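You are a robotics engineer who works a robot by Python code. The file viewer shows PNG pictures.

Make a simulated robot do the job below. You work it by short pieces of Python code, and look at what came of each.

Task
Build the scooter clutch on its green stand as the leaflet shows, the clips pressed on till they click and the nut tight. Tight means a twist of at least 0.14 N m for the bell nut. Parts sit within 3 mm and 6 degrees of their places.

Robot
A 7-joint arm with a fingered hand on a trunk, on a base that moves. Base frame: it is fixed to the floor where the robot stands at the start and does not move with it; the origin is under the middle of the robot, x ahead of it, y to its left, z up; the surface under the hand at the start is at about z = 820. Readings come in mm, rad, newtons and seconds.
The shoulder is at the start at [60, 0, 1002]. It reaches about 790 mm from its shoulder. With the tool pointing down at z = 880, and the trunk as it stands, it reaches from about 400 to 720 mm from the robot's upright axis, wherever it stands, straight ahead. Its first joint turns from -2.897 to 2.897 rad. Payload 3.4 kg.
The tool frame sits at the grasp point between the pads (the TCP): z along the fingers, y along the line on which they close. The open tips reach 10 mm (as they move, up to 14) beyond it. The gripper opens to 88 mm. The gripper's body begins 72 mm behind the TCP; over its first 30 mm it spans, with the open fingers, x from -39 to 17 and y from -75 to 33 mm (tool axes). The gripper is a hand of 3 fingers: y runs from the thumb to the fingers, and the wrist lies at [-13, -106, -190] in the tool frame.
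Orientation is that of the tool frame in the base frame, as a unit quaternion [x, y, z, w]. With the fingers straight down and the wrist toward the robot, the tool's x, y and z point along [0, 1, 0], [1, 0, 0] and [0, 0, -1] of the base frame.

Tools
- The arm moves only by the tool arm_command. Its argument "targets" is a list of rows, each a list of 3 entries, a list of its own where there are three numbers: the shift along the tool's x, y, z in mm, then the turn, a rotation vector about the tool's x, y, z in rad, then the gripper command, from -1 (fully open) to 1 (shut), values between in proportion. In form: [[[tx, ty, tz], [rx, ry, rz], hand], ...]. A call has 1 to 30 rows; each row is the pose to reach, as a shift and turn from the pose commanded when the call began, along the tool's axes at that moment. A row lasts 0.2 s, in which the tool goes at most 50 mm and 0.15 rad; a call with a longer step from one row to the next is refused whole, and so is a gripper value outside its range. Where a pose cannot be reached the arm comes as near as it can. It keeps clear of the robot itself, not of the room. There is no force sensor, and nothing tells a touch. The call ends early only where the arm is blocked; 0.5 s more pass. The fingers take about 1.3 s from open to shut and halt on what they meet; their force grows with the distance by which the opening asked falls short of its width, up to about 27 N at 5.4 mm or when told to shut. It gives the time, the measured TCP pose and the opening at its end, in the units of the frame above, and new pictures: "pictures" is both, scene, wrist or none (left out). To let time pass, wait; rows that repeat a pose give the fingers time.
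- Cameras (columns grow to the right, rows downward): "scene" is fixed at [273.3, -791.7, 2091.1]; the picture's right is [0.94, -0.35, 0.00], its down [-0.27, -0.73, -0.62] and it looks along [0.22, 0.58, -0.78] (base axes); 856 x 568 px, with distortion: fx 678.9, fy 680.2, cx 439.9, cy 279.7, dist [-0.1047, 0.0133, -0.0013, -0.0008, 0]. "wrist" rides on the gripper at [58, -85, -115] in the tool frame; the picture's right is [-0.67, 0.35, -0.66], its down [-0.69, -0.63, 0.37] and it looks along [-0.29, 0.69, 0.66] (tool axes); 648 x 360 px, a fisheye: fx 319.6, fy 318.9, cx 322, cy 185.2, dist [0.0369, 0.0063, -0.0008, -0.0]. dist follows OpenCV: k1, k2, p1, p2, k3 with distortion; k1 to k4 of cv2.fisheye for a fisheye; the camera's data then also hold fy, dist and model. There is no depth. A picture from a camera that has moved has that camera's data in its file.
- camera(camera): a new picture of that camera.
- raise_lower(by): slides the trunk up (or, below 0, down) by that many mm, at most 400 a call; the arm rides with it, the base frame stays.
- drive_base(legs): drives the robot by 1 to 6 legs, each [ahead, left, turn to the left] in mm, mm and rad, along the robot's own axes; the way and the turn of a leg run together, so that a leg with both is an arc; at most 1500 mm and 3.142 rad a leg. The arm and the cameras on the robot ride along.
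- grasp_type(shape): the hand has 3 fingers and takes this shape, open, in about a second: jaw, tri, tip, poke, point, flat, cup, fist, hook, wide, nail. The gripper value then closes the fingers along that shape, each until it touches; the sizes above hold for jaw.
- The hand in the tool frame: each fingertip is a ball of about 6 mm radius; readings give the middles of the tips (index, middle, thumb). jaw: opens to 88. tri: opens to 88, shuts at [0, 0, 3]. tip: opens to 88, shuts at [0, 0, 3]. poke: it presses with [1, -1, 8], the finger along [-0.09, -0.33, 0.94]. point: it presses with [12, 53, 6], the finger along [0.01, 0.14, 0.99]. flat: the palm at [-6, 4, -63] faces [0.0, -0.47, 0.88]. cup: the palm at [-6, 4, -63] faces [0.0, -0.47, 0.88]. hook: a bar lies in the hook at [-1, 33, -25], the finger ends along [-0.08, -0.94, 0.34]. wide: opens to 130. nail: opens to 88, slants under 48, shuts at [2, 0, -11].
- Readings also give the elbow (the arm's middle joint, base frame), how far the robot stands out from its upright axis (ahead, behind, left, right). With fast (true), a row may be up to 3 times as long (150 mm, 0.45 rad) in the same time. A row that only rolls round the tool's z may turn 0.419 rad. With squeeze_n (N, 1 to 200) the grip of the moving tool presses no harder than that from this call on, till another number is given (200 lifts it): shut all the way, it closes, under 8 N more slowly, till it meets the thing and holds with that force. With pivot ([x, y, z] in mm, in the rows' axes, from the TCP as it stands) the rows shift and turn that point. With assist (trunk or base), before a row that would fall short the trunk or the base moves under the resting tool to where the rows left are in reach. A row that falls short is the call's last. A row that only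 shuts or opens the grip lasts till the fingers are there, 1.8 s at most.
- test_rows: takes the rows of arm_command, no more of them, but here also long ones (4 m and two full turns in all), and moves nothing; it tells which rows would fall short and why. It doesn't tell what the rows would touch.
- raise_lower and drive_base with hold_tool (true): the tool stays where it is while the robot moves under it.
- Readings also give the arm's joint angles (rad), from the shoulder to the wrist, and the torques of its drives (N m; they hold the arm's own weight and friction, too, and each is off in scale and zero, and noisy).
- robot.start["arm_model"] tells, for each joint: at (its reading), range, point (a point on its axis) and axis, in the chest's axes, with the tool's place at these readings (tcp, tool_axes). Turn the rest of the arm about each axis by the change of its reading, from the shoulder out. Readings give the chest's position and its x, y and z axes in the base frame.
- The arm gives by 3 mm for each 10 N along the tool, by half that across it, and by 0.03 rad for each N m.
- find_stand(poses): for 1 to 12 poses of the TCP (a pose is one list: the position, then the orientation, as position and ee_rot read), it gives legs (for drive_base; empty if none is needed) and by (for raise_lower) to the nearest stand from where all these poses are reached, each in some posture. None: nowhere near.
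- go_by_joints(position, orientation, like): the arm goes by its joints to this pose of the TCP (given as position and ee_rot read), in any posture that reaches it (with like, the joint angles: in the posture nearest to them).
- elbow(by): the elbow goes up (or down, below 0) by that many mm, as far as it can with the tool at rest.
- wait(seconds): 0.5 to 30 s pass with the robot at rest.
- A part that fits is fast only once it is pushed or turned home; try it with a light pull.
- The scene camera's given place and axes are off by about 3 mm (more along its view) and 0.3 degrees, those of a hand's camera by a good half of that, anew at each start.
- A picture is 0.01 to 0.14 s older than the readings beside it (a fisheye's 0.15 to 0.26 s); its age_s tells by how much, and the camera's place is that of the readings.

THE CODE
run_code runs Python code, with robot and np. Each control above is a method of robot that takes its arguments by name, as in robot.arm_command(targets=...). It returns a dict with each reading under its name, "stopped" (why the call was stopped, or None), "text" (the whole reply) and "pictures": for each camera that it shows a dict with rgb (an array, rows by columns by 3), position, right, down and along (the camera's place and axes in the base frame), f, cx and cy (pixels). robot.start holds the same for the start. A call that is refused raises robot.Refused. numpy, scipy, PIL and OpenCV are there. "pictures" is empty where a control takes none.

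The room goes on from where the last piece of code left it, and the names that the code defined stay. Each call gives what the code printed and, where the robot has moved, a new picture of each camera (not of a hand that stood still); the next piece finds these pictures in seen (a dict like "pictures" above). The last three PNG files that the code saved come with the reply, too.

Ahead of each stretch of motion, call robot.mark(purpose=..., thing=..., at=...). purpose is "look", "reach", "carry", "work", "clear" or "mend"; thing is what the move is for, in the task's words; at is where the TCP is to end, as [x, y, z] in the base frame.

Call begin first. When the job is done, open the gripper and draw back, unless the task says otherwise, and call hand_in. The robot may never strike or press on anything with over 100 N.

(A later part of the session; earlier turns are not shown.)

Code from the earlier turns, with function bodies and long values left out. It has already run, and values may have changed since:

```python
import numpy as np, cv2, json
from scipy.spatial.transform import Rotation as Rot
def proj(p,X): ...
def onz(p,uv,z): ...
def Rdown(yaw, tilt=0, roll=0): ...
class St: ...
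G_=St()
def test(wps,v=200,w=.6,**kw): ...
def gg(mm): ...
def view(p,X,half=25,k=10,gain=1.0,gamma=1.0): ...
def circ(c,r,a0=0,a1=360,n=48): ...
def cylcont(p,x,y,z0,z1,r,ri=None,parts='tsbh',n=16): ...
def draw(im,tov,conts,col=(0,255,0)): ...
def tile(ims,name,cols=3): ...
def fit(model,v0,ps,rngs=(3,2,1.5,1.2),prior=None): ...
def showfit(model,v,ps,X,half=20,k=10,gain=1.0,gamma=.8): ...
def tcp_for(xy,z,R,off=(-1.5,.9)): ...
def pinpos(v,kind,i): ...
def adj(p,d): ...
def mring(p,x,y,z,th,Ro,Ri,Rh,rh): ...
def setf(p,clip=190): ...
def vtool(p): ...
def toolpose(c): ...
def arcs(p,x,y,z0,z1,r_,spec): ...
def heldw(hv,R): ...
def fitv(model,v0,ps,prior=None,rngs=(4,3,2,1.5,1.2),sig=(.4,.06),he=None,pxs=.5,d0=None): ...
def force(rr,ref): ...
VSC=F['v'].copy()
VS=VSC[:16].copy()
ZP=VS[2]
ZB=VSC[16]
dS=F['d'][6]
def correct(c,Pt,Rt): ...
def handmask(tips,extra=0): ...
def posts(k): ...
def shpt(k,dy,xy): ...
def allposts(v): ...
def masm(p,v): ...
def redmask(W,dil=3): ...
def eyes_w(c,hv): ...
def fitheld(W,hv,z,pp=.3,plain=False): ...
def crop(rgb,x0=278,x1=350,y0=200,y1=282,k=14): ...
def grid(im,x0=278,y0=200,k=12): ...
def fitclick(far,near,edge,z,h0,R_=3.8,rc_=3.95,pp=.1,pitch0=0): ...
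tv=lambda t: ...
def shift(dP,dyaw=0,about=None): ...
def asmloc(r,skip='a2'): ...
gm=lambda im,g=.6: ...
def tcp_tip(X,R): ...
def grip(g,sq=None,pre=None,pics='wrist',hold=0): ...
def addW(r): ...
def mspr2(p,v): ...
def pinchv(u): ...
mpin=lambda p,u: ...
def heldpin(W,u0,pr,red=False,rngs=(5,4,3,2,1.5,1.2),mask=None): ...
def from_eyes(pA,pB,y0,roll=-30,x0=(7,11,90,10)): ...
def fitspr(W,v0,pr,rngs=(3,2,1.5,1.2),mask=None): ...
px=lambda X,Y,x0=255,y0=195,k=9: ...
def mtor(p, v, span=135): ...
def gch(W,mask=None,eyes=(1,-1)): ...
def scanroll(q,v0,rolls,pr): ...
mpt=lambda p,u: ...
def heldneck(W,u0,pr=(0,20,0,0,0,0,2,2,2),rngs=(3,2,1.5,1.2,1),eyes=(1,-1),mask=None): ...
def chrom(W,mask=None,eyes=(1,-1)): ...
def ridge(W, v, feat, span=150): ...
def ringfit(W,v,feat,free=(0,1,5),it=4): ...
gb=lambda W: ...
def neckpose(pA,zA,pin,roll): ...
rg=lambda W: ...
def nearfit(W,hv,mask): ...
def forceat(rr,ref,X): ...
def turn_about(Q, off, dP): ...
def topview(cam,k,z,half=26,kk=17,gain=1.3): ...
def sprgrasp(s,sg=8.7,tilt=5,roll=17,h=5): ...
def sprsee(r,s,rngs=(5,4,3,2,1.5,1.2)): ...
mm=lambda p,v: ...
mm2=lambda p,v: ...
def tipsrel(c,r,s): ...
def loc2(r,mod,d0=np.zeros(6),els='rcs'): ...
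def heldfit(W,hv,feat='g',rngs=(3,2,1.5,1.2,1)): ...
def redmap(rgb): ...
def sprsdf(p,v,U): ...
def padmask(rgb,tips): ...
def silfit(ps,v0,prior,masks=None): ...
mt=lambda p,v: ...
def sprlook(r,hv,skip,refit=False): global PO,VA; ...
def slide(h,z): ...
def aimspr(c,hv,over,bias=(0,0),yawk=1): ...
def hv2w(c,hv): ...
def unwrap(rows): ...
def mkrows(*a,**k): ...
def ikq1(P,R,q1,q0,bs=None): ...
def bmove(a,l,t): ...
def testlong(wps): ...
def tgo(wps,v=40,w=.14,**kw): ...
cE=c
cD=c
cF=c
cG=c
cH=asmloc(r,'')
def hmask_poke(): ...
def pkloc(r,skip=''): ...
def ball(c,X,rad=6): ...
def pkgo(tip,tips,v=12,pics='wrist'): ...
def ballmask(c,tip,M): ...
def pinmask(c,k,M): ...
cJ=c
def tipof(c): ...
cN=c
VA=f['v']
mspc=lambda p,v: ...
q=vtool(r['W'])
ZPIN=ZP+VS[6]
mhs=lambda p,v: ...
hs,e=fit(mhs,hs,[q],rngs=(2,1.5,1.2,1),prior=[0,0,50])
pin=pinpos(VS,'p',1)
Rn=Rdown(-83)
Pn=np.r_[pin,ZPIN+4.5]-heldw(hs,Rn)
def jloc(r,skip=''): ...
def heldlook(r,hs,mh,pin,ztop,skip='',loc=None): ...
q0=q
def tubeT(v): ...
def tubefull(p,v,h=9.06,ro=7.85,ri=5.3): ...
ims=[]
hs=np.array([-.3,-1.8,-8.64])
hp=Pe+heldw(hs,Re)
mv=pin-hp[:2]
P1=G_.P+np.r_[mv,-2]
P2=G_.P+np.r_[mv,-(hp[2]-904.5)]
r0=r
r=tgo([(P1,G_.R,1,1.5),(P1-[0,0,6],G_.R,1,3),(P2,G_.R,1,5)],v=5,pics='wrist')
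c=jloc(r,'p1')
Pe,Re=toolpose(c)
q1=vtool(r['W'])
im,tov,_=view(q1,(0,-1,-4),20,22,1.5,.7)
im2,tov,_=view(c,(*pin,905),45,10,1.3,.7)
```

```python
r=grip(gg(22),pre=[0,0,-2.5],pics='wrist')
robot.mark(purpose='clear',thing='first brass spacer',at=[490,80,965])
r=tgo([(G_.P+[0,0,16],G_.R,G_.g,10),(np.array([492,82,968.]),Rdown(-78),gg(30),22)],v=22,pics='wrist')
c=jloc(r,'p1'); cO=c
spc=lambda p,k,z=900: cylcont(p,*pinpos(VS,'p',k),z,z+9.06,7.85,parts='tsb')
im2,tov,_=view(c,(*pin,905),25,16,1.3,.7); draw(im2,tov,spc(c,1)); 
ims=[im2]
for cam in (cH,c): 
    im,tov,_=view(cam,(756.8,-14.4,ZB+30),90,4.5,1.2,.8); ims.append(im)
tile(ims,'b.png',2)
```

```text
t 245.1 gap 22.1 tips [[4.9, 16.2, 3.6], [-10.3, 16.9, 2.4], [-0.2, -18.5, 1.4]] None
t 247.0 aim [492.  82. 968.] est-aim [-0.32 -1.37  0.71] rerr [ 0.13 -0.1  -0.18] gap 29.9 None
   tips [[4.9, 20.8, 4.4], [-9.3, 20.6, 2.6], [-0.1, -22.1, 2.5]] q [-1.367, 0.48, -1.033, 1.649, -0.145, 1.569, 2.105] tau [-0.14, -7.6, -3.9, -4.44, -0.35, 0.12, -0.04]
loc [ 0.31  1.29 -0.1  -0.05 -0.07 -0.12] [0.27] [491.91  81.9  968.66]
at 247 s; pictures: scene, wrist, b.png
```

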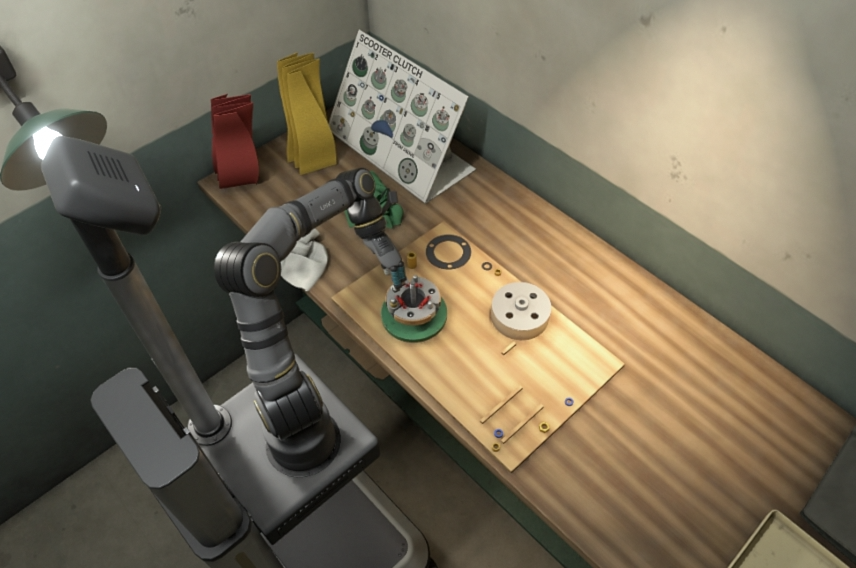

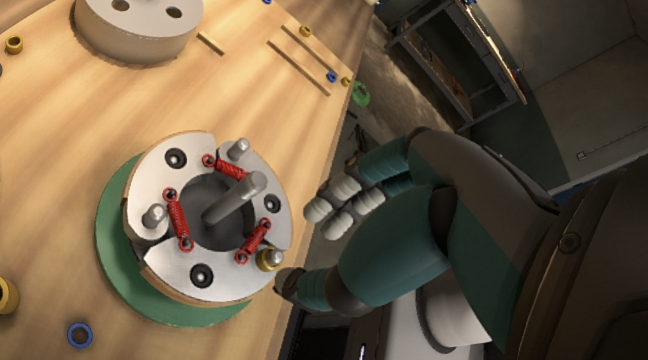

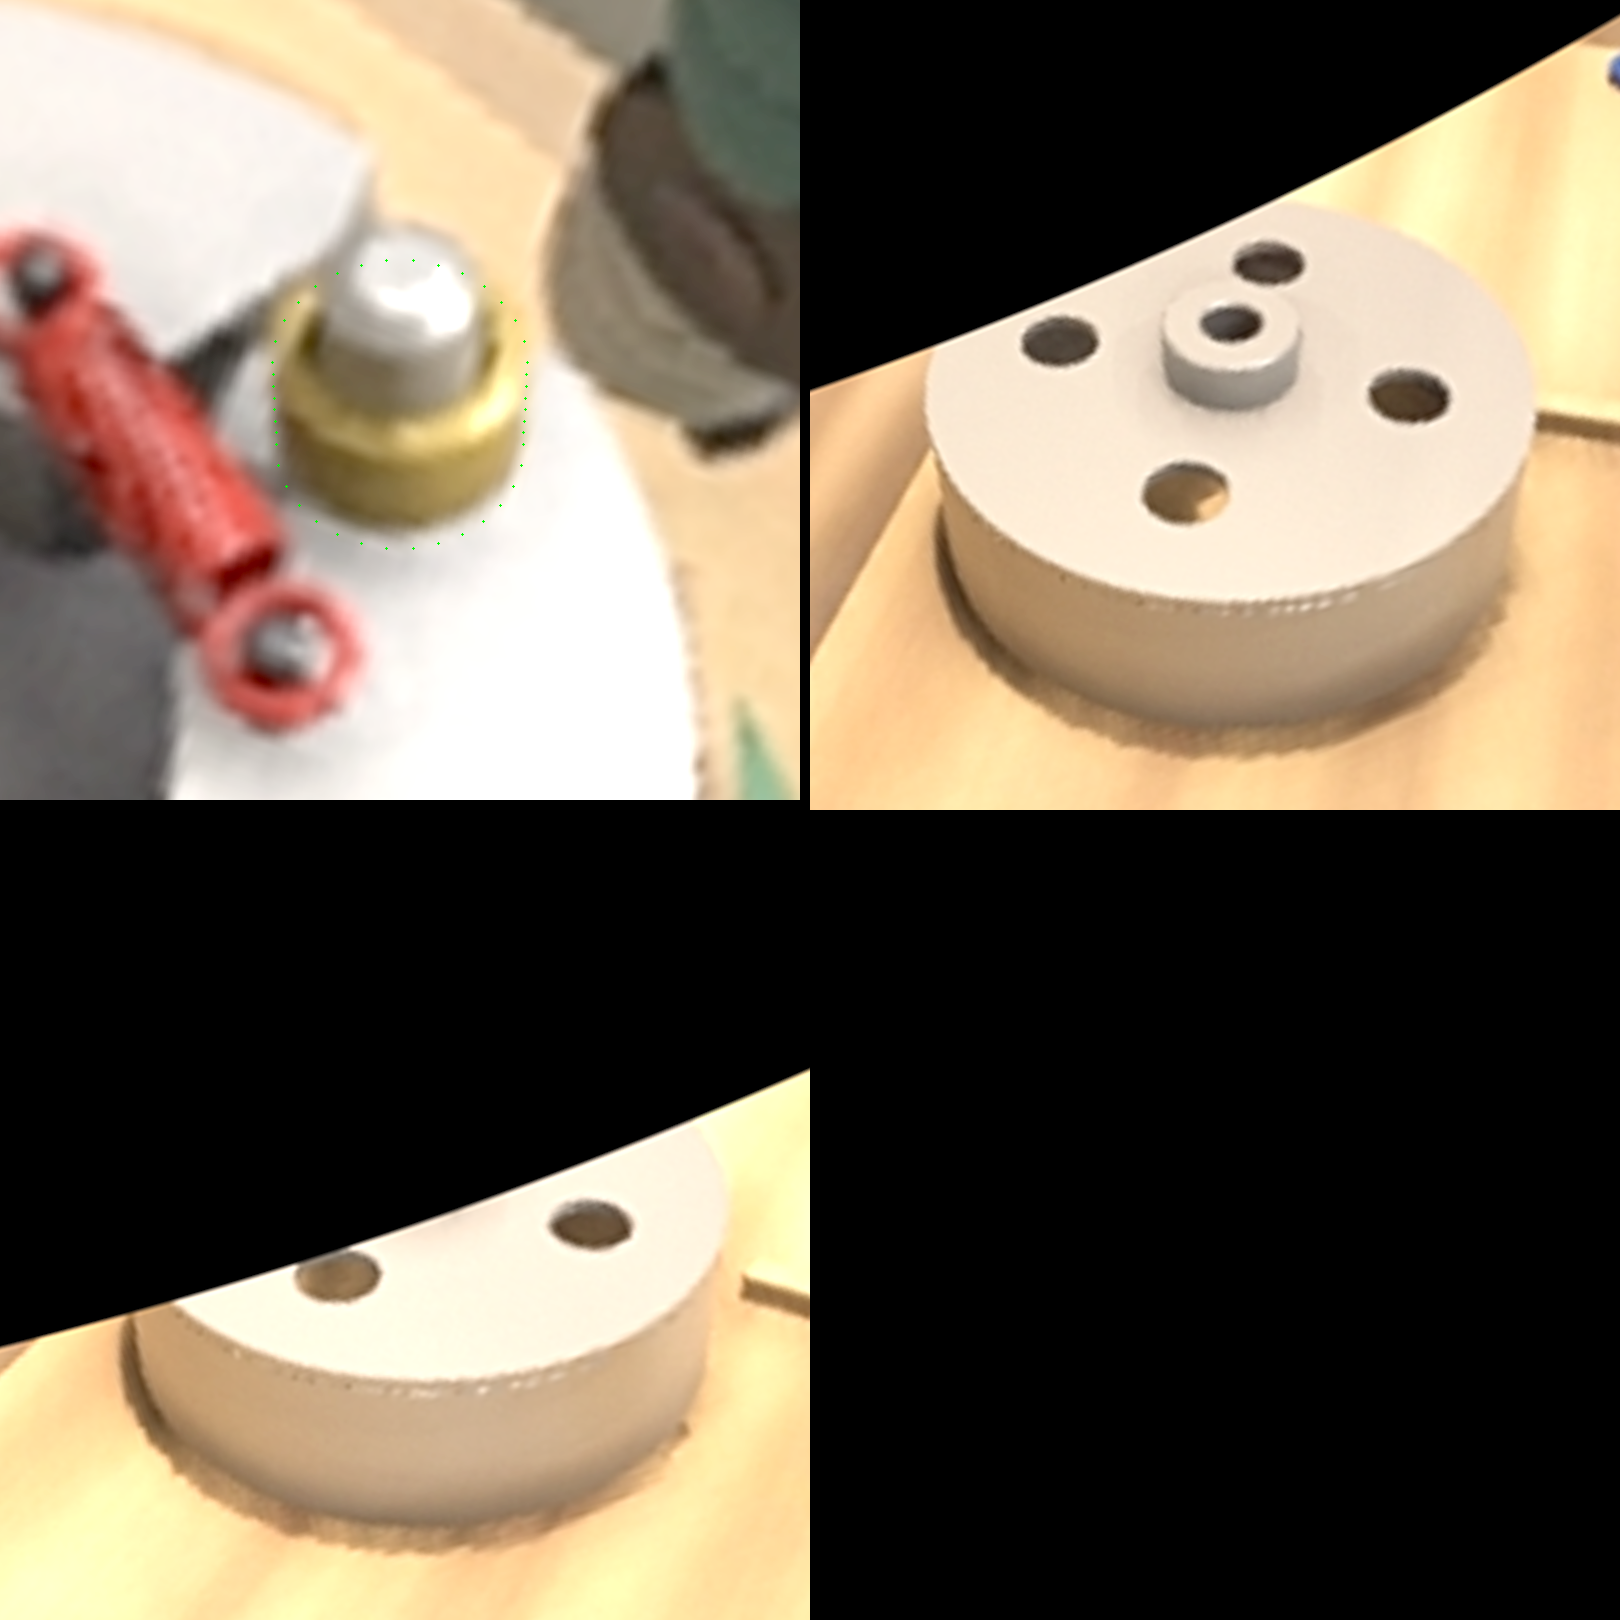

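```python
def mbell(p,v):
    x,y,zt,Rb,hh,rh,ri,Rh,th,rr=v[:10]
    az=np.degrees(np.arctan2(p['position'][1]-y,p['position'][0]-x))
    c=[circ((x,y,zt),Rb,0,359,72),circ((x,y,zt+hh),ri,0,359,16),circ((x,y,zt),rh,az-75,az+75,12),circ((x,y,zt+hh),rh,az-75,az+75,12)]
    for k in range(4):
        a=np.radians(th+90*k); c.append(circ((x+Rh*np.cos(a),y+Rh*np.sin(a),zt),rr,0,359,18))
    return c
for cam in(cH,):
    pts=[]
    im,tov,topx=view(cam,(756.8,-14.4,ZB+30),90,4.5)
    for q_ in[(250,340),(458,262),(598,396),(375,493)]:
        uv=topx(*q_); X=onz(cam,uv,ZB+38); print(X, np.degrees(np.arctan2(*(np.ravel(X)[:2]-[756.8,-14.4])[::-1])))
```

```text
[[792.41  -4.13 871.28]] 16.093256820452535
[[771.47 -56.03 871.28]] -70.58913702605678
[[719.56 -34.14 871.28]] -152.07539669684402
[[740.58  17.66 871.28]] 116.83769224373056
at 247 s; pictures: none, as the robot has not moved
```

```python
cams=[]
for cam in (cH,cJ,cF,cG,cO,cN,cE,cD):
    k=dict(cam); m=np.zeros((360,648),np.uint8); m[:3]=1; m[:,:3]=1; m[-3:]=1; m[:,-3:]=1; k['mask']=m|cam.get('hmask',handmask([[2,10,-10],[0,0,-40],[2,-10,-11]],3)); k['sig']=(.4,.08); setf(k,255); cams.append(k)
Sx=adj(robot.camera(camera='scene')['pictures']['scene'],dS)
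VB=np.array([756,-19,ZB+38,68,10,15,6.5,40,22,9.])
f=fitv(mbell,VB,cams[:1],prior=[.02,.02,50,.02,50,50,50,.02,.02,.1],rngs=(8,6,4,3,2)); print(f['v'],f['med'])
f=fitv(mbell,f['v'],cams+[Sx],rngs=(5,4,3,2,1.5,1.2)); print(f['v'],f['sd'],f['med'],f['d']); VB=f['v']
tile(showfit(mbell,VB,[f['cams'][i] for i in(0,2,4,8)],(*VB[:2],ZB+30),90,4.5,1.1,.9),'b.png',2)
```

```text
[755.93 -19.04 871.28  66.85  10.    15.     6.5   39.51  22.74   8.46] [0.2]
[754.36 -17.54 873.4   66.11  12.22  14.61   6.16  39.12  22.6    8.45] [0.58 0.62 0.62 0.2  0.08 0.08 0.07 0.13 0.08 0.04] [0.14 0.14 0.11 0.13 0.11 0.07 0.14 0.17 0.18] [[-0.02 -0.21  0.18  0.    0.   -0.04]
 [-0.08  0.2  -0.22  0.05  0.03  0.01]
 [ 0.15 -0.25  0.23 -0.   -0.02 -0.02]
 [ 0.01 -0.23  0.27 -0.05 -0.04 -0.03]
 [-0.05  0.15 -0.12  0.04  0.01  0.01]
 [-0.02  0.08 -0.08  0.02  0.01  0.01]
 [-0.09  0.25 -0.05  0.02  0.01  0.06]
 [ 0.1   0.01 -0.22  0.07  0.06  0.01]
 [ 0.03  0.23  0.12 -0.   -0.01  0.02]]
at 247 s; pictures: b.png
```

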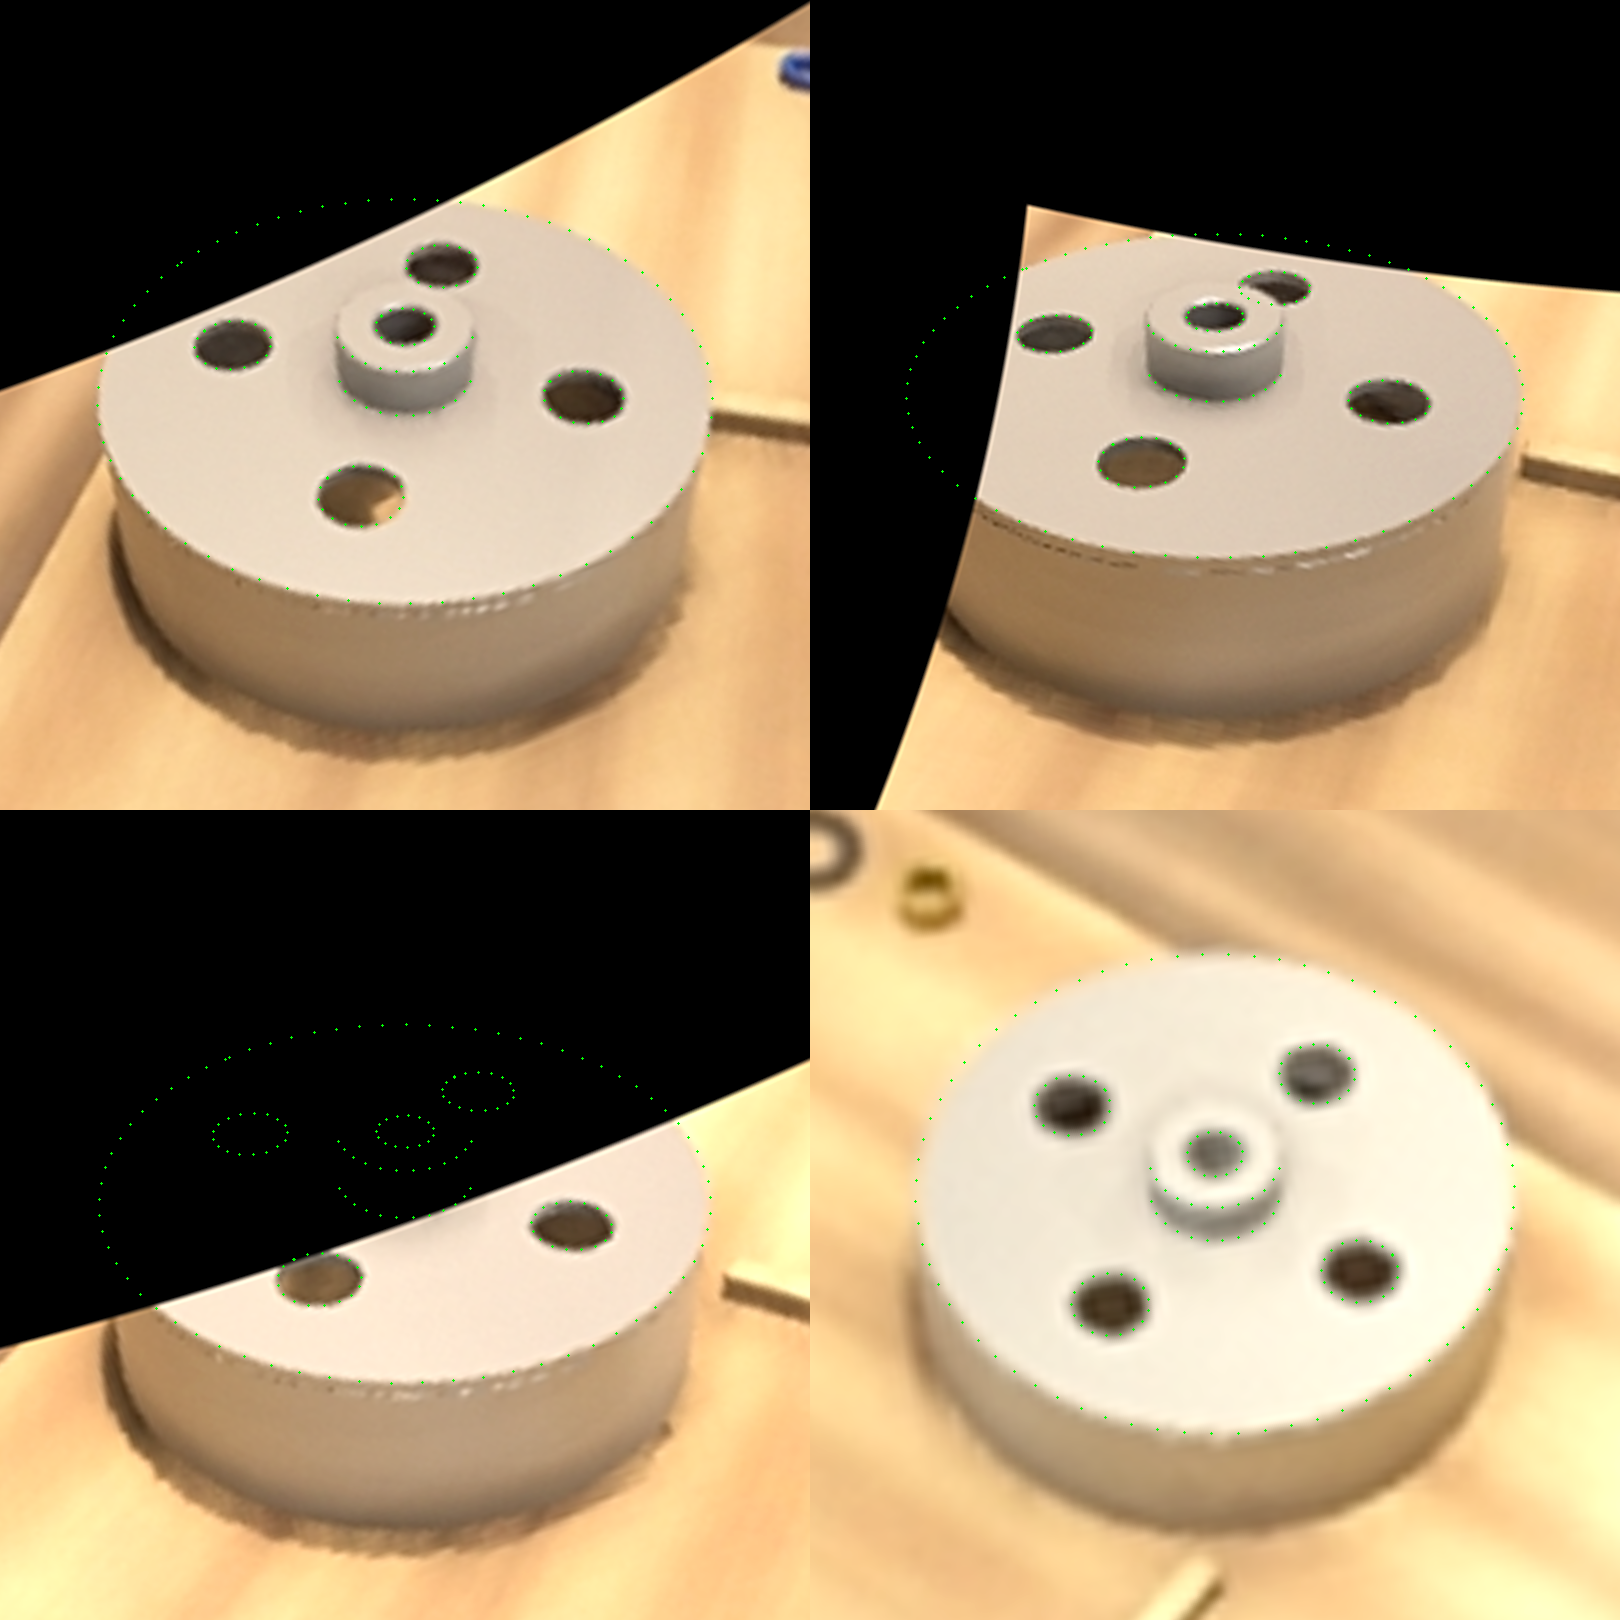

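```python
cb=f['cams']
mtop=lambda p,v:[circ((v[0],v[1],v[2]),v[3],0,359,24)]
mwash=lambda p,v:[circ((v[0],v[1],v[2]),v[3],0,359,30),circ((v[0],v[1],v[2]),v[4],0,359,20)]
ims=[]
for cam in (cb[0],cb[1],cb[8]):
    im,tov,_=view(cam,(750,128,ZB+4),36,8.5,1.2,.8); draw(im,tov,mtop(cam,[757.7,114.3,ZB+9,5.3])+mwash(cam,[742.2,144.5,ZB+1.5,12,6.3])); ims.append(im)
tile(ims,'b.png')
```

```text
at 247 s; pictures: b.png
```

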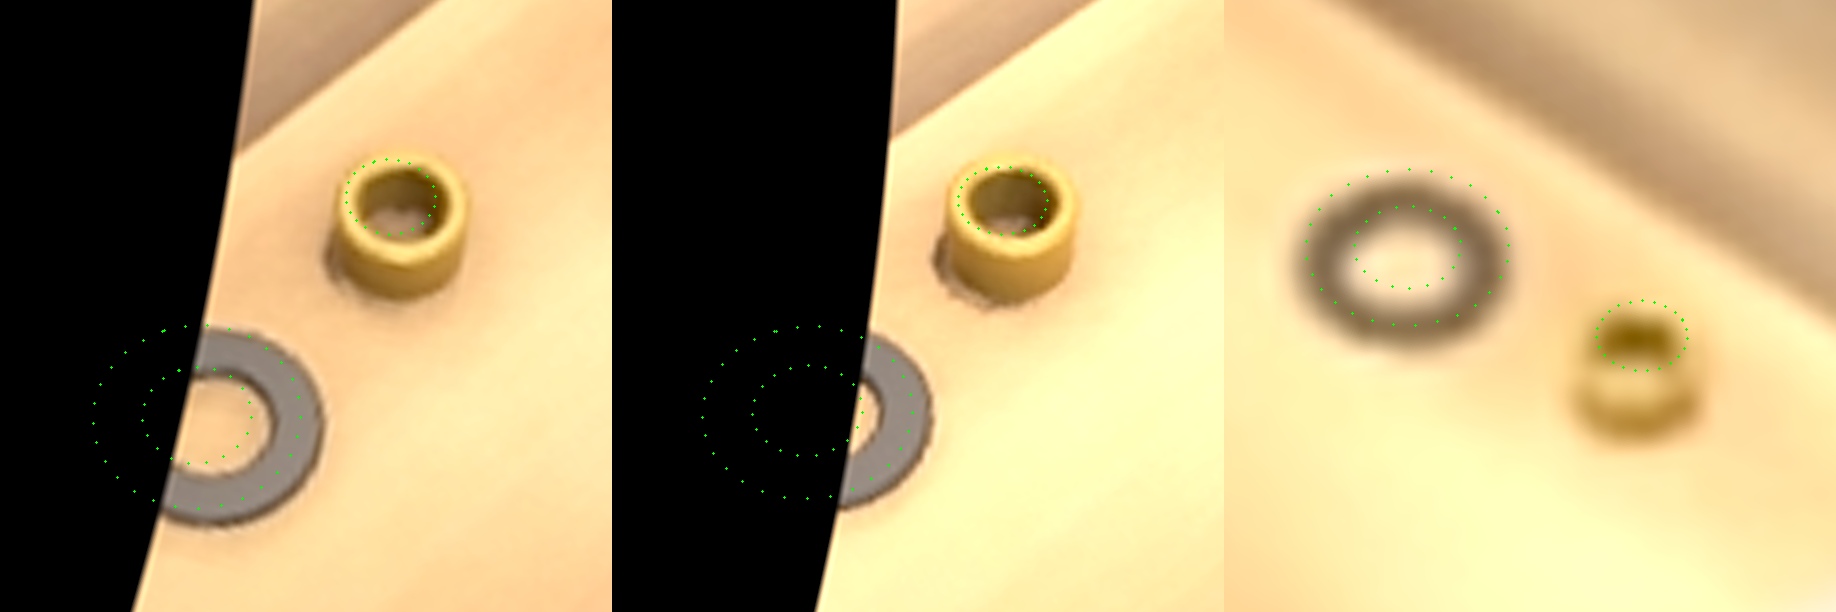

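```python
v,e=fit(mtop,[756.8,113.3,ZB+9,5.3],cb[:2],prior=[0,0,50,1]); print(v,e); S2=v[:2].copy()
VW,e=fit(mwash,[740.6,142.6,ZB+1.5,12.8,6.7],[cb[0],cb[1],cb[8]],prior=[0,0,50,.1,.1]); print(VW,e)
Rn=Rdown(-30); Pn=tcp_for(S2,ZB+27,Rn,off=(-1.6,0))
wps=[(np.array([560,100,972.]),Rdown(-66),gg(30)),(np.array([700,112,935.]),Rdown(-38),gg(32)),(Pn+[-6,0,25],Rn,gg(34)),(Pn,Rn,gg(34),20)]
print(test(wps+[(Pn-[0,0,19],Rn,gg(34))]))
robot.mark(purpose='reach',thing='second brass spacer',at=(Pn-[0,0,17.5]).round(1).tolist())
r=tgo(wps,v=42,pics='both')
def partloc(r,mod,sig=(2.5,.3),d0=None):
    W=r['W']; m=handmask(r['fingertips'],3); m[:3]=1; m[:,:3]=1; m[-3:]=1; W['mask']=m; setf(W,255)
    f=fitv(mod,[0.],[W if d0 is None else adj(W,np.array(d0))],prior=[50],sig=sig,rngs=(6,5,4,3,2,1.5,1.2)); c=f['cams'][0]; print('loc',f['d'][0],f['med'],toolpose(c)[0]); return c
mod2=lambda p,v: mbell(p,VB)+mtop(p,[*S2,ZB+9,5.3])+mwash(p,VW)
c=partloc(r,mod2)
im=cv2.resize(c['rgb'],None,fx=2.5,fy=2.5,interpolation=cv2.INTER_CUBIC); draw(im,lambda X:(proj(c,X)+.5)*2.5-.5,mod2(c,0)); tile([im],'b.png')
```

```text
[756.46 113.36 842.28   5.38] 0.2902142990815157
[740.24 142.89 834.78  12.71   6.11] 0.05160725219829943
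every row is in reach
fingertips at the last pose, as now bent (base frame): [[777.0, 108.0, 836.0], [770.0, 95.0, 837.0], [738.0, 125.0, 839.0]]
t 249.5 aim [757.26 114.74 860.28] est-aim [1.31 1.47 0.08] rerr [-0.11  0.2  -0.16] gap 32.5 None
   tips [[5.0, 23.0, 4.2], [-9.7, 21.0, 2.9], [0.5, -23.1, 2.6]] q [-0.51, 1.068, -0.653, 0.913, -0.028, 0.981, 1.178] tau [-0.23, -15.52, -4.46, -4.41, -0.26, -0.25, 0.06]
loc [-0.01 -1.67  1.16 -0.15  0.12  0.12] [0.31] [758.52 114.32 861.68]
at 249 s; pictures: scene, wrist, b.png
```

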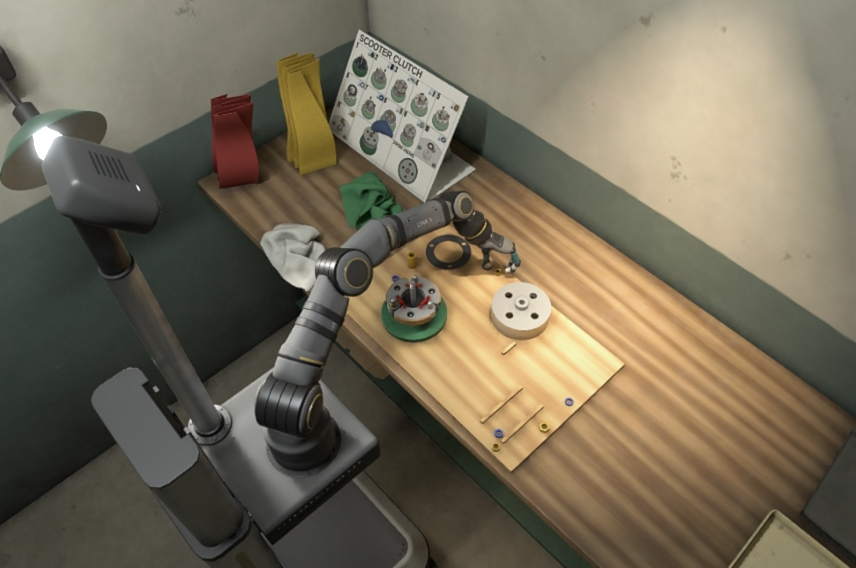

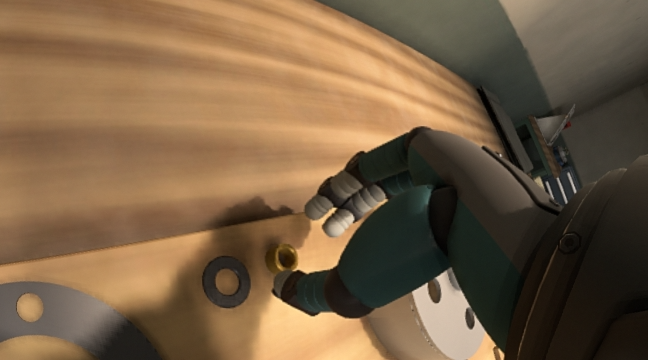

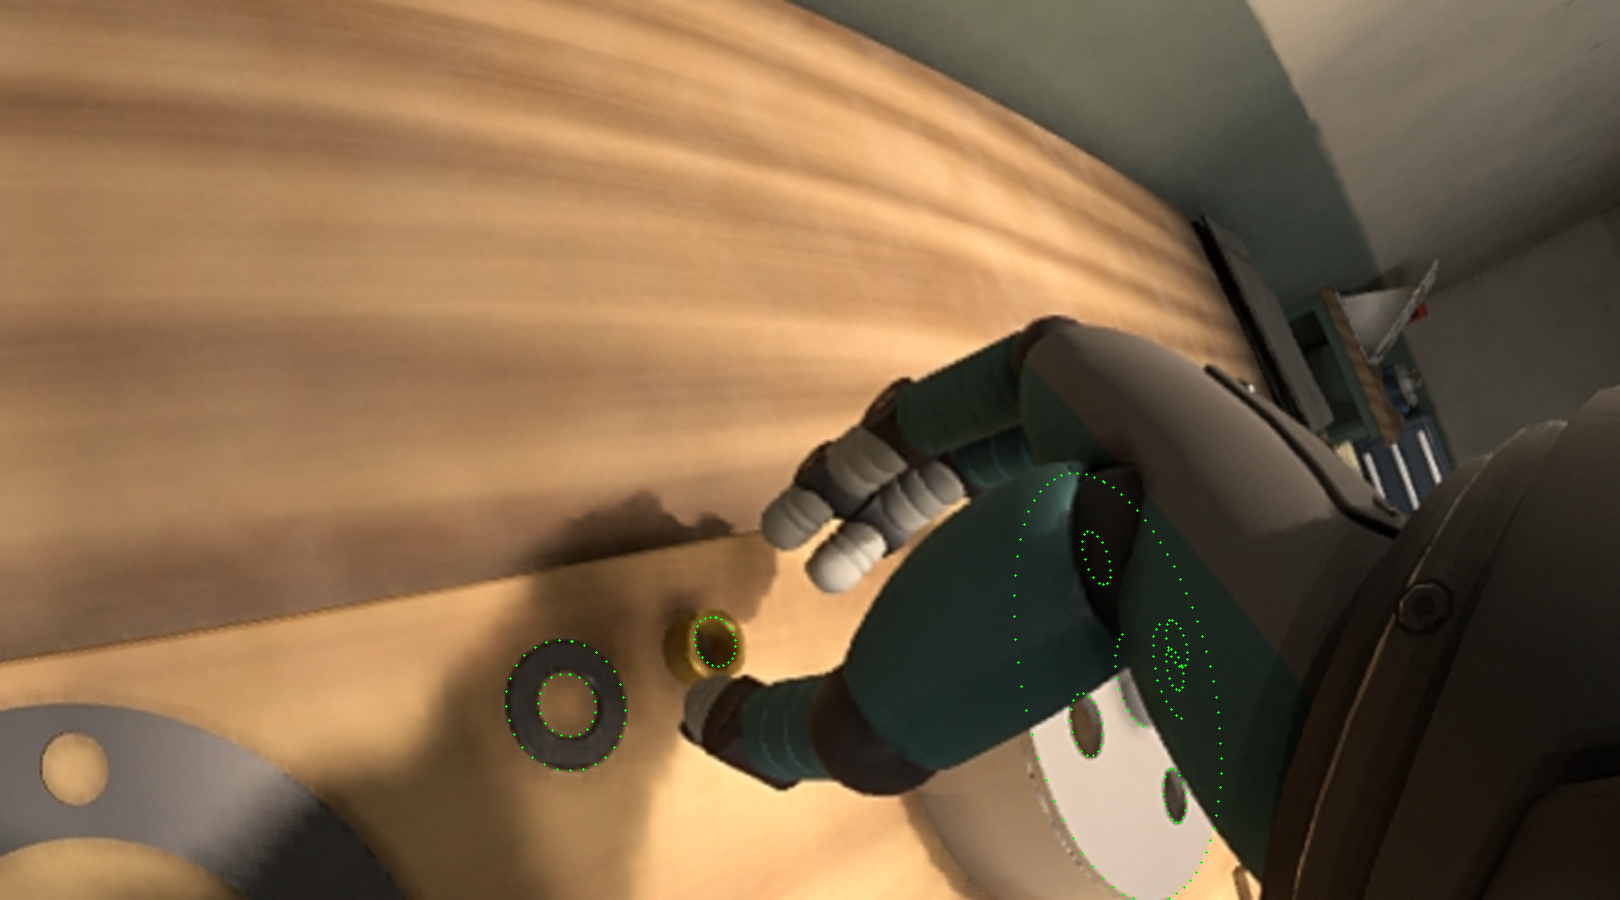

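```python
mringb=lambda p: mring(p,VSC[17],VSC[18],VSC[16]+1,*VSC[19:24])
mod2=lambda p,v: mbell(p,VB)+mtop(p,[*S2,ZB+9,5.3])+mwash(p,VW)+mringb(p)
c=partloc(r,mod2); cP=c
Pt=tcp_for(S2,ZB+9.8,Rn,off=(-1.6,0)); Pc,Rc=correct(c,Pt,Rn)
r=tgo([(Pc,Rc,gg(26))],v=6,pics='wrist')
c=partloc(r,mod2); print(toolpose(c)[0]-Pt); cQ=c
```

```text
loc [-0.08 -1.7   2.15  0.06  0.11  0.11] [0.34] [758.45 114.71 862.34]
t 250.9 aim [756.99 115.8  841.09] est-aim [-0.62 -0.09 -0.03] rerr [-0.03  0.31 -0.16] gap 26.4 None
   tips [[5.0, 18.3, 4.5], [-9.5, 19.6, 3.5], [0.6, -19.6, 2.6]] q [-0.524, 1.082, -0.654, 0.96, -0.031, 0.93, 1.203] tau [-0.02, -14.1, -3.82, -3.24, -0.08, -0.16, -0.08]
loc [-0.24 -2.    0.97  0.17  0.07  0.08] [0.35] [756.12 114.11 841.7 ]
[-1.14 -0.63 -1.38]
at 251 s; pictures: scene, wrist
```

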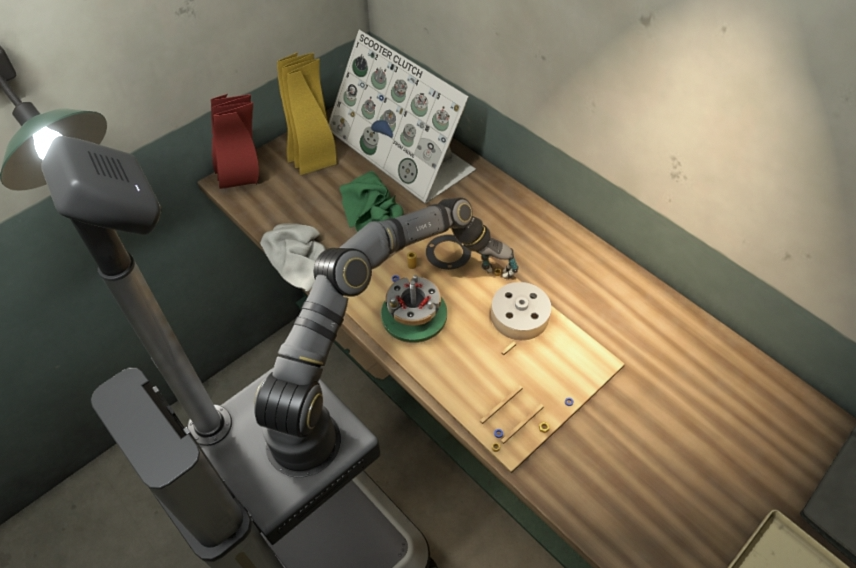

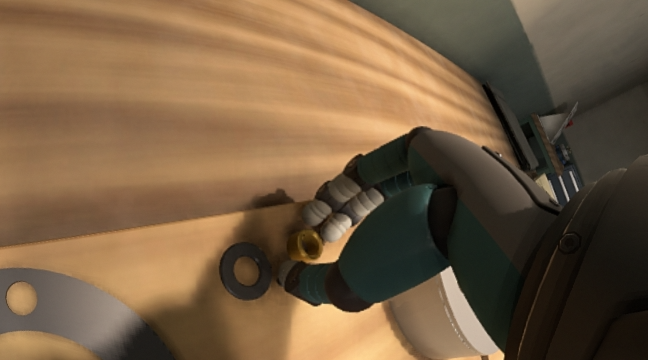

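```python
r=grip(1,sq=7,pre=[.9,.5,.6],hold=1)
c=partloc(r,lambda p,v: mbell(p,VB)+mwash(p,VW)+mringb(p)); zg=toolpose(c)[0][2]-ZB; print(zg)
def tipcirc(t):
    t=np.array(t)[:,:2]; A=2*(t[1:]-t[0]); b=(t[1:]**2).sum(1)-(t[0]**2).sum(); x=np.linalg.solve(A,b); return x,np.linalg.norm(t[0]-x)
print(tipcirc(r['fingertips']))
hs=np.array([-.3,-1.8,-zg]); q0=vtool(r['W'])
im,tov,_=view(q0,(0,-1,-4),13,30,1.6,.7); tile([draw(im,tov,tubefull(q0,[*hs,0,0]))],'b.png')
```

```text
t 252.1 gap 10.8 tips [[5.1, 10.4, 4.2], [-8.9, 9.2, 4.0], [-0.6, -13.4, 2.4]] None
loc [-0.96 -1.4   0.09  0.17  0.1   0.07] [0.36] [757.39 113.96 841.75]
8.466808004584323
(array([-1.  , -0.72]), np.float64(12.684156877259479))
at 252 s; pictures: scene, wrist, b.png
```

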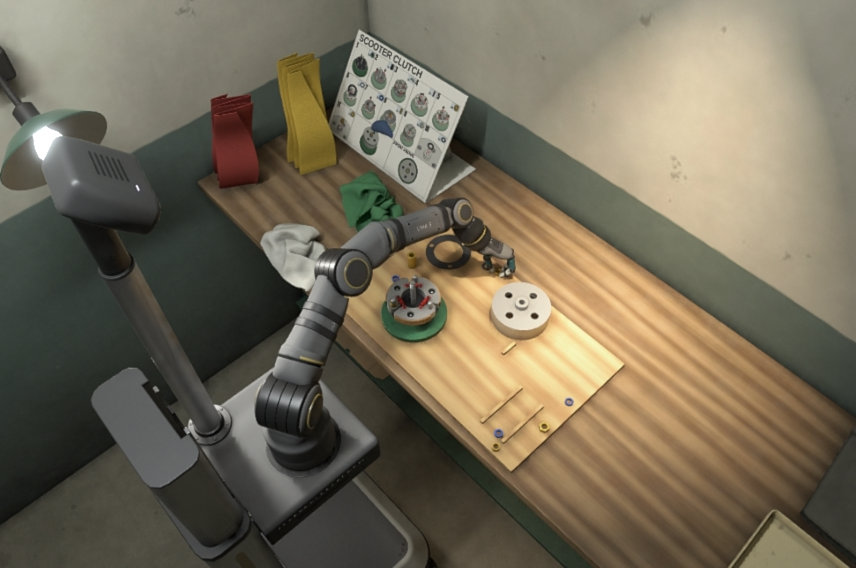

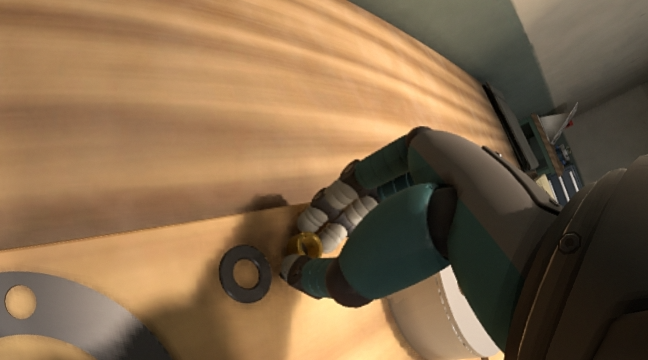

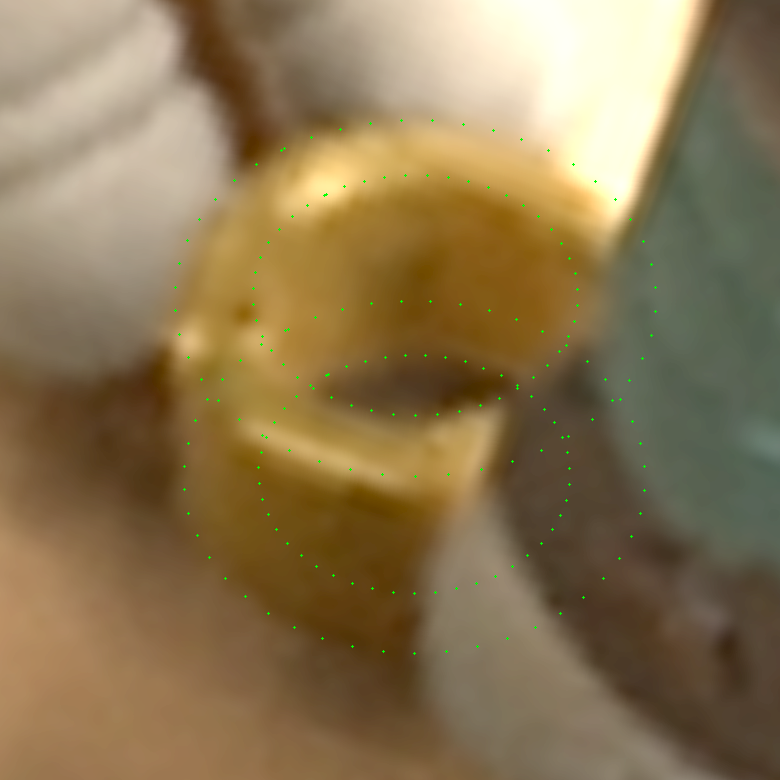

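```python
pin=pinpos(VS,'p',0); Rn=Rdown(-26); Pn=np.r_[pin,ZPIN+4.5]-heldw(hs,Rn)
robot.mark(purpose='carry',thing='second brass spacer',at=(Pn-[0,0,18]).round(1).tolist())
r=tgo([(G_.P+[0,0,12],G_.R,1,10),(np.array([735,118,890.]),G_.R,1,35),(np.array([640,122,945.]),Rn,1,42),(Pn+[14,4,10],Rn,1,35),(Pn,Rn,1,12)],v=42,pics='both')
def heldlook(r,hs,pin,ztop,skip='',full=tubefull,loc=None):
    c=(loc or jloc)(r,skip); Pe,Re=toolpose(c); q=vtool(r['W'])
    hp=Pe+heldw(hs,Re); print('held',hp,'move',pin-hp[:2],'gap',hp[2]-ztop,'tilt',np.degrees(Re[:2,2]),tipcirc(r['fingertips']))
    im,tov,_=view(c,(*pin,ztop),55,8,1.3,.7); draw(im,tov,masm(dict(c,skip=''),VA))
    im2,tov,_=view(q,(0,-1,-4),14,30,1.5,.7); tile([im,draw(im2,tov,full(q,[*hs,0,0]))],'b.png'); return c,pin-hp[:2],hp[2]-ztop
c,mv,gap=heldlook(r,hs,pin,ZPIN,'p0p1')
```

```text
t 254.8 aim [551.31 111.75 931.04] est-aim [-1.49 -0.79 -0.13] rerr [-0.06  0.1   0.01] gap 9.1 None
   tips [[5.6, 8.6, 2.7], [-9.6, 8.1, 3.2], [0.8, -12.5, 2.1]] q [-1.353, 0.361, -0.967, 1.874, -0.41, 0.909, 1.529] tau [-0.64, -7.62, -3.38, -4.3, -0.32, -0.03, 0.03]
loc [ 1.72  2.25 -0.43  0.01 -0.11 -0.01] [0.16] [551.75 113.23 930.56]
held [550.69 111.75 922.09] move [-0.44 -1.49] gap 4.01662840264828 tilt [0.01 0.06] (array([-1.7 , -0.84]), np.float64(11.928651781697791))
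at 255 s; pictures: scene, wrist, b.png
```

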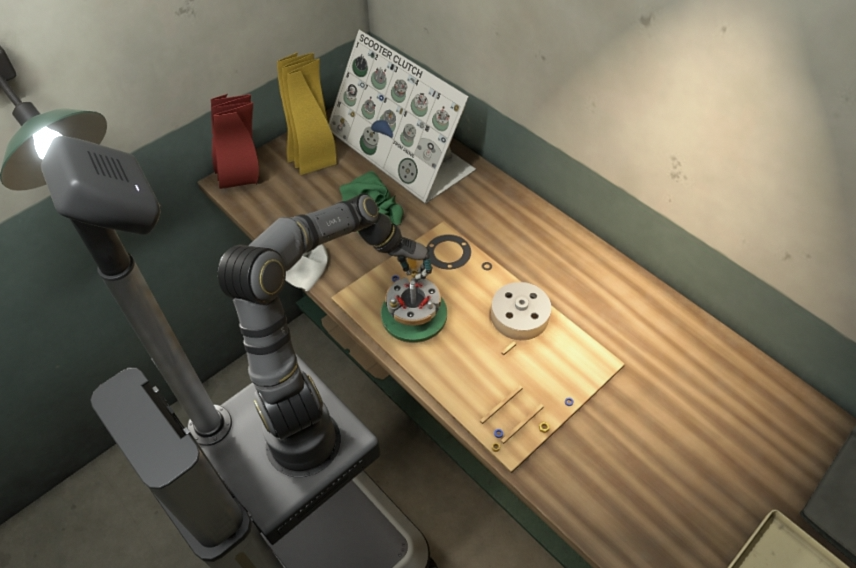

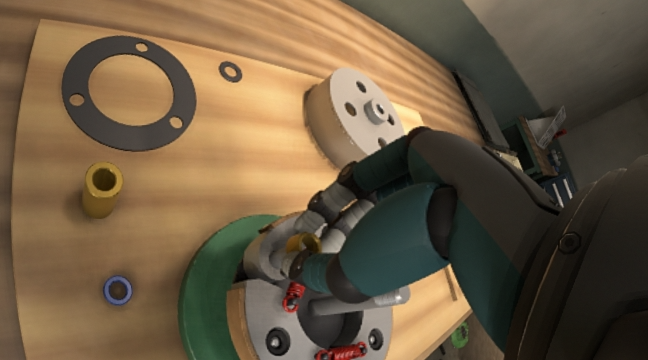

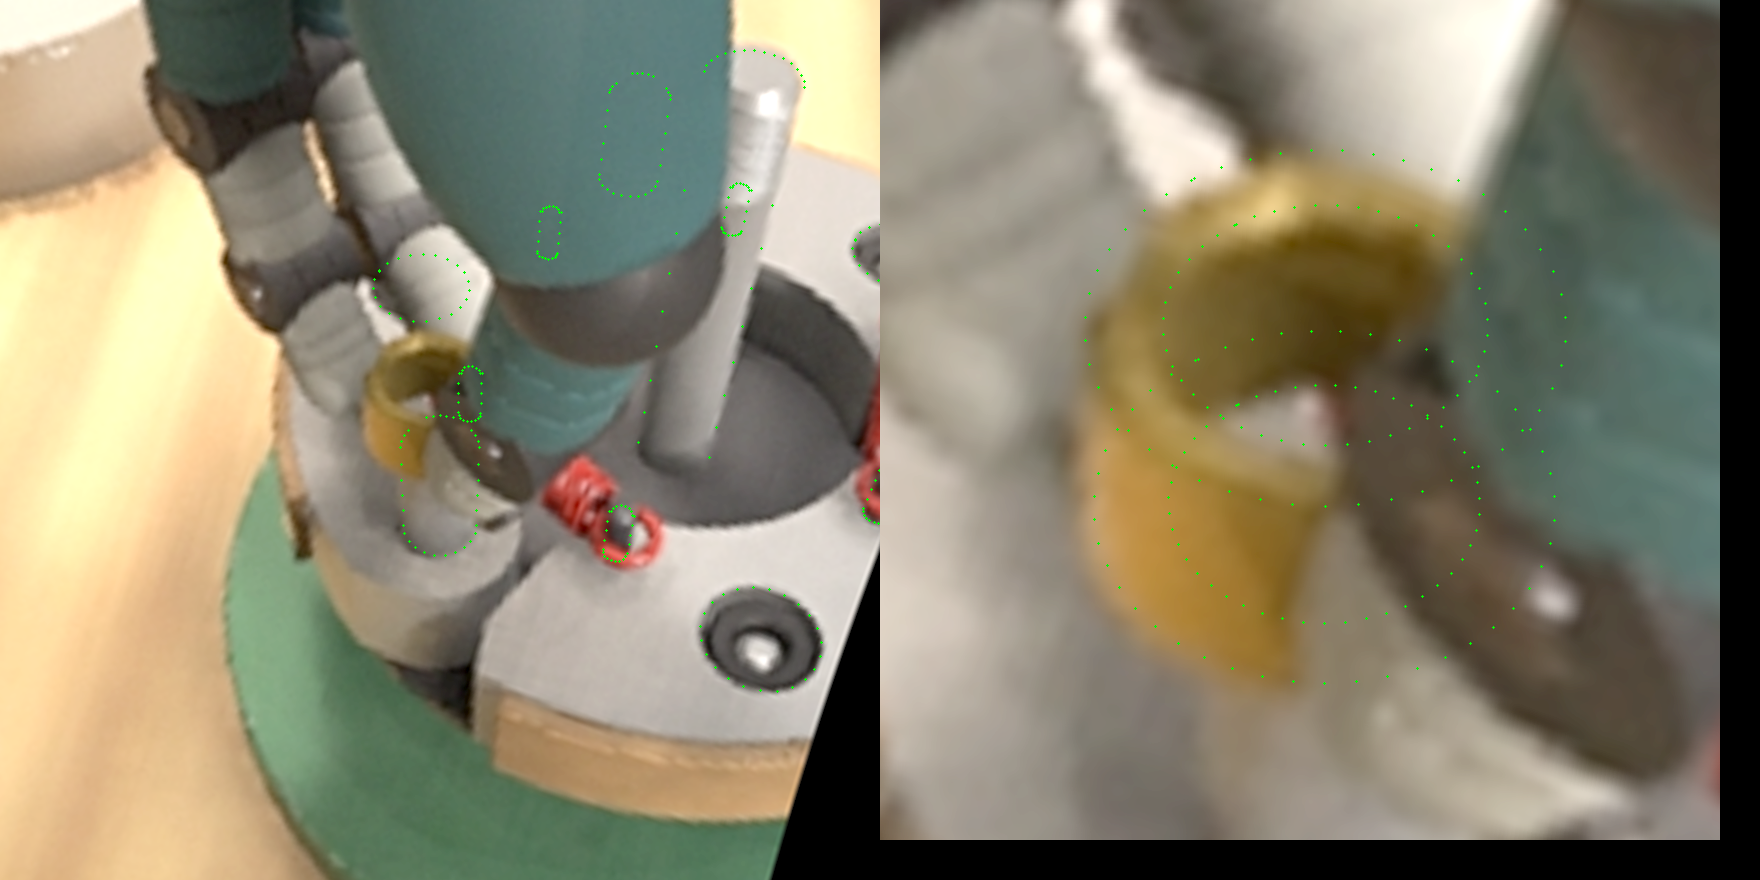

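```python
mclip1=lambda p: cylcont(p,VSC[24],VSC[25],VSC[16],VSC[16]+VSC[26],VSC[27],parts='tb')
def mall(p,v):
    e=p.get('els2','rcwb'); c=masm(p,VA)
    if 'r' in e: c+=mringb(p)
    if 'c' in e: c+=mclip1(p)
    if 'w' in e: c+=mwash(p,VW)
    if 'b' in e: c+=mbell(p,VB)
    return c
def aloc(r,skip='',els='rcwb',extra=None):
    W=r['W']; m=handmask(r['fingertips'],3); m[:3]=1; m[:,:3]=1; m[-3:]=1; W['hmask']=m; W['mask']=m|redmask(W,5); W['skip']=skip; W['els2']=els
    if extra is not None: W['mask']=W['mask']|extra
    f=fitv(mall,[0.],[W],prior=[50],sig=(2.5,.3),rngs=(5,4,3,2,1.5,1.2)); c=f['cams'][0]; print('loc',f['d'][0],f['med'],toolpose(c)[0]); return c
hs=np.array([-.3,-1.55,-8.5])
c,mv,gap=heldlook(r,hs,pin,ZPIN,'p0p1p2a0b0a2h0',loc=aloc); cR=c
```

```text
loc [ 2.09  1.54 -1.48 -0.05 -0.04 -0.07] [0.26] [551.89 112.32 929.55]
held [550.93 111.06 921.05] move [-0.67 -0.8 ] gap 2.9805932145796987 tilt [-0.06 -0.  ] (array([-1.7 , -0.84]), np.float64(11.928651781697791))
at 255 s; pictures: b.png
```

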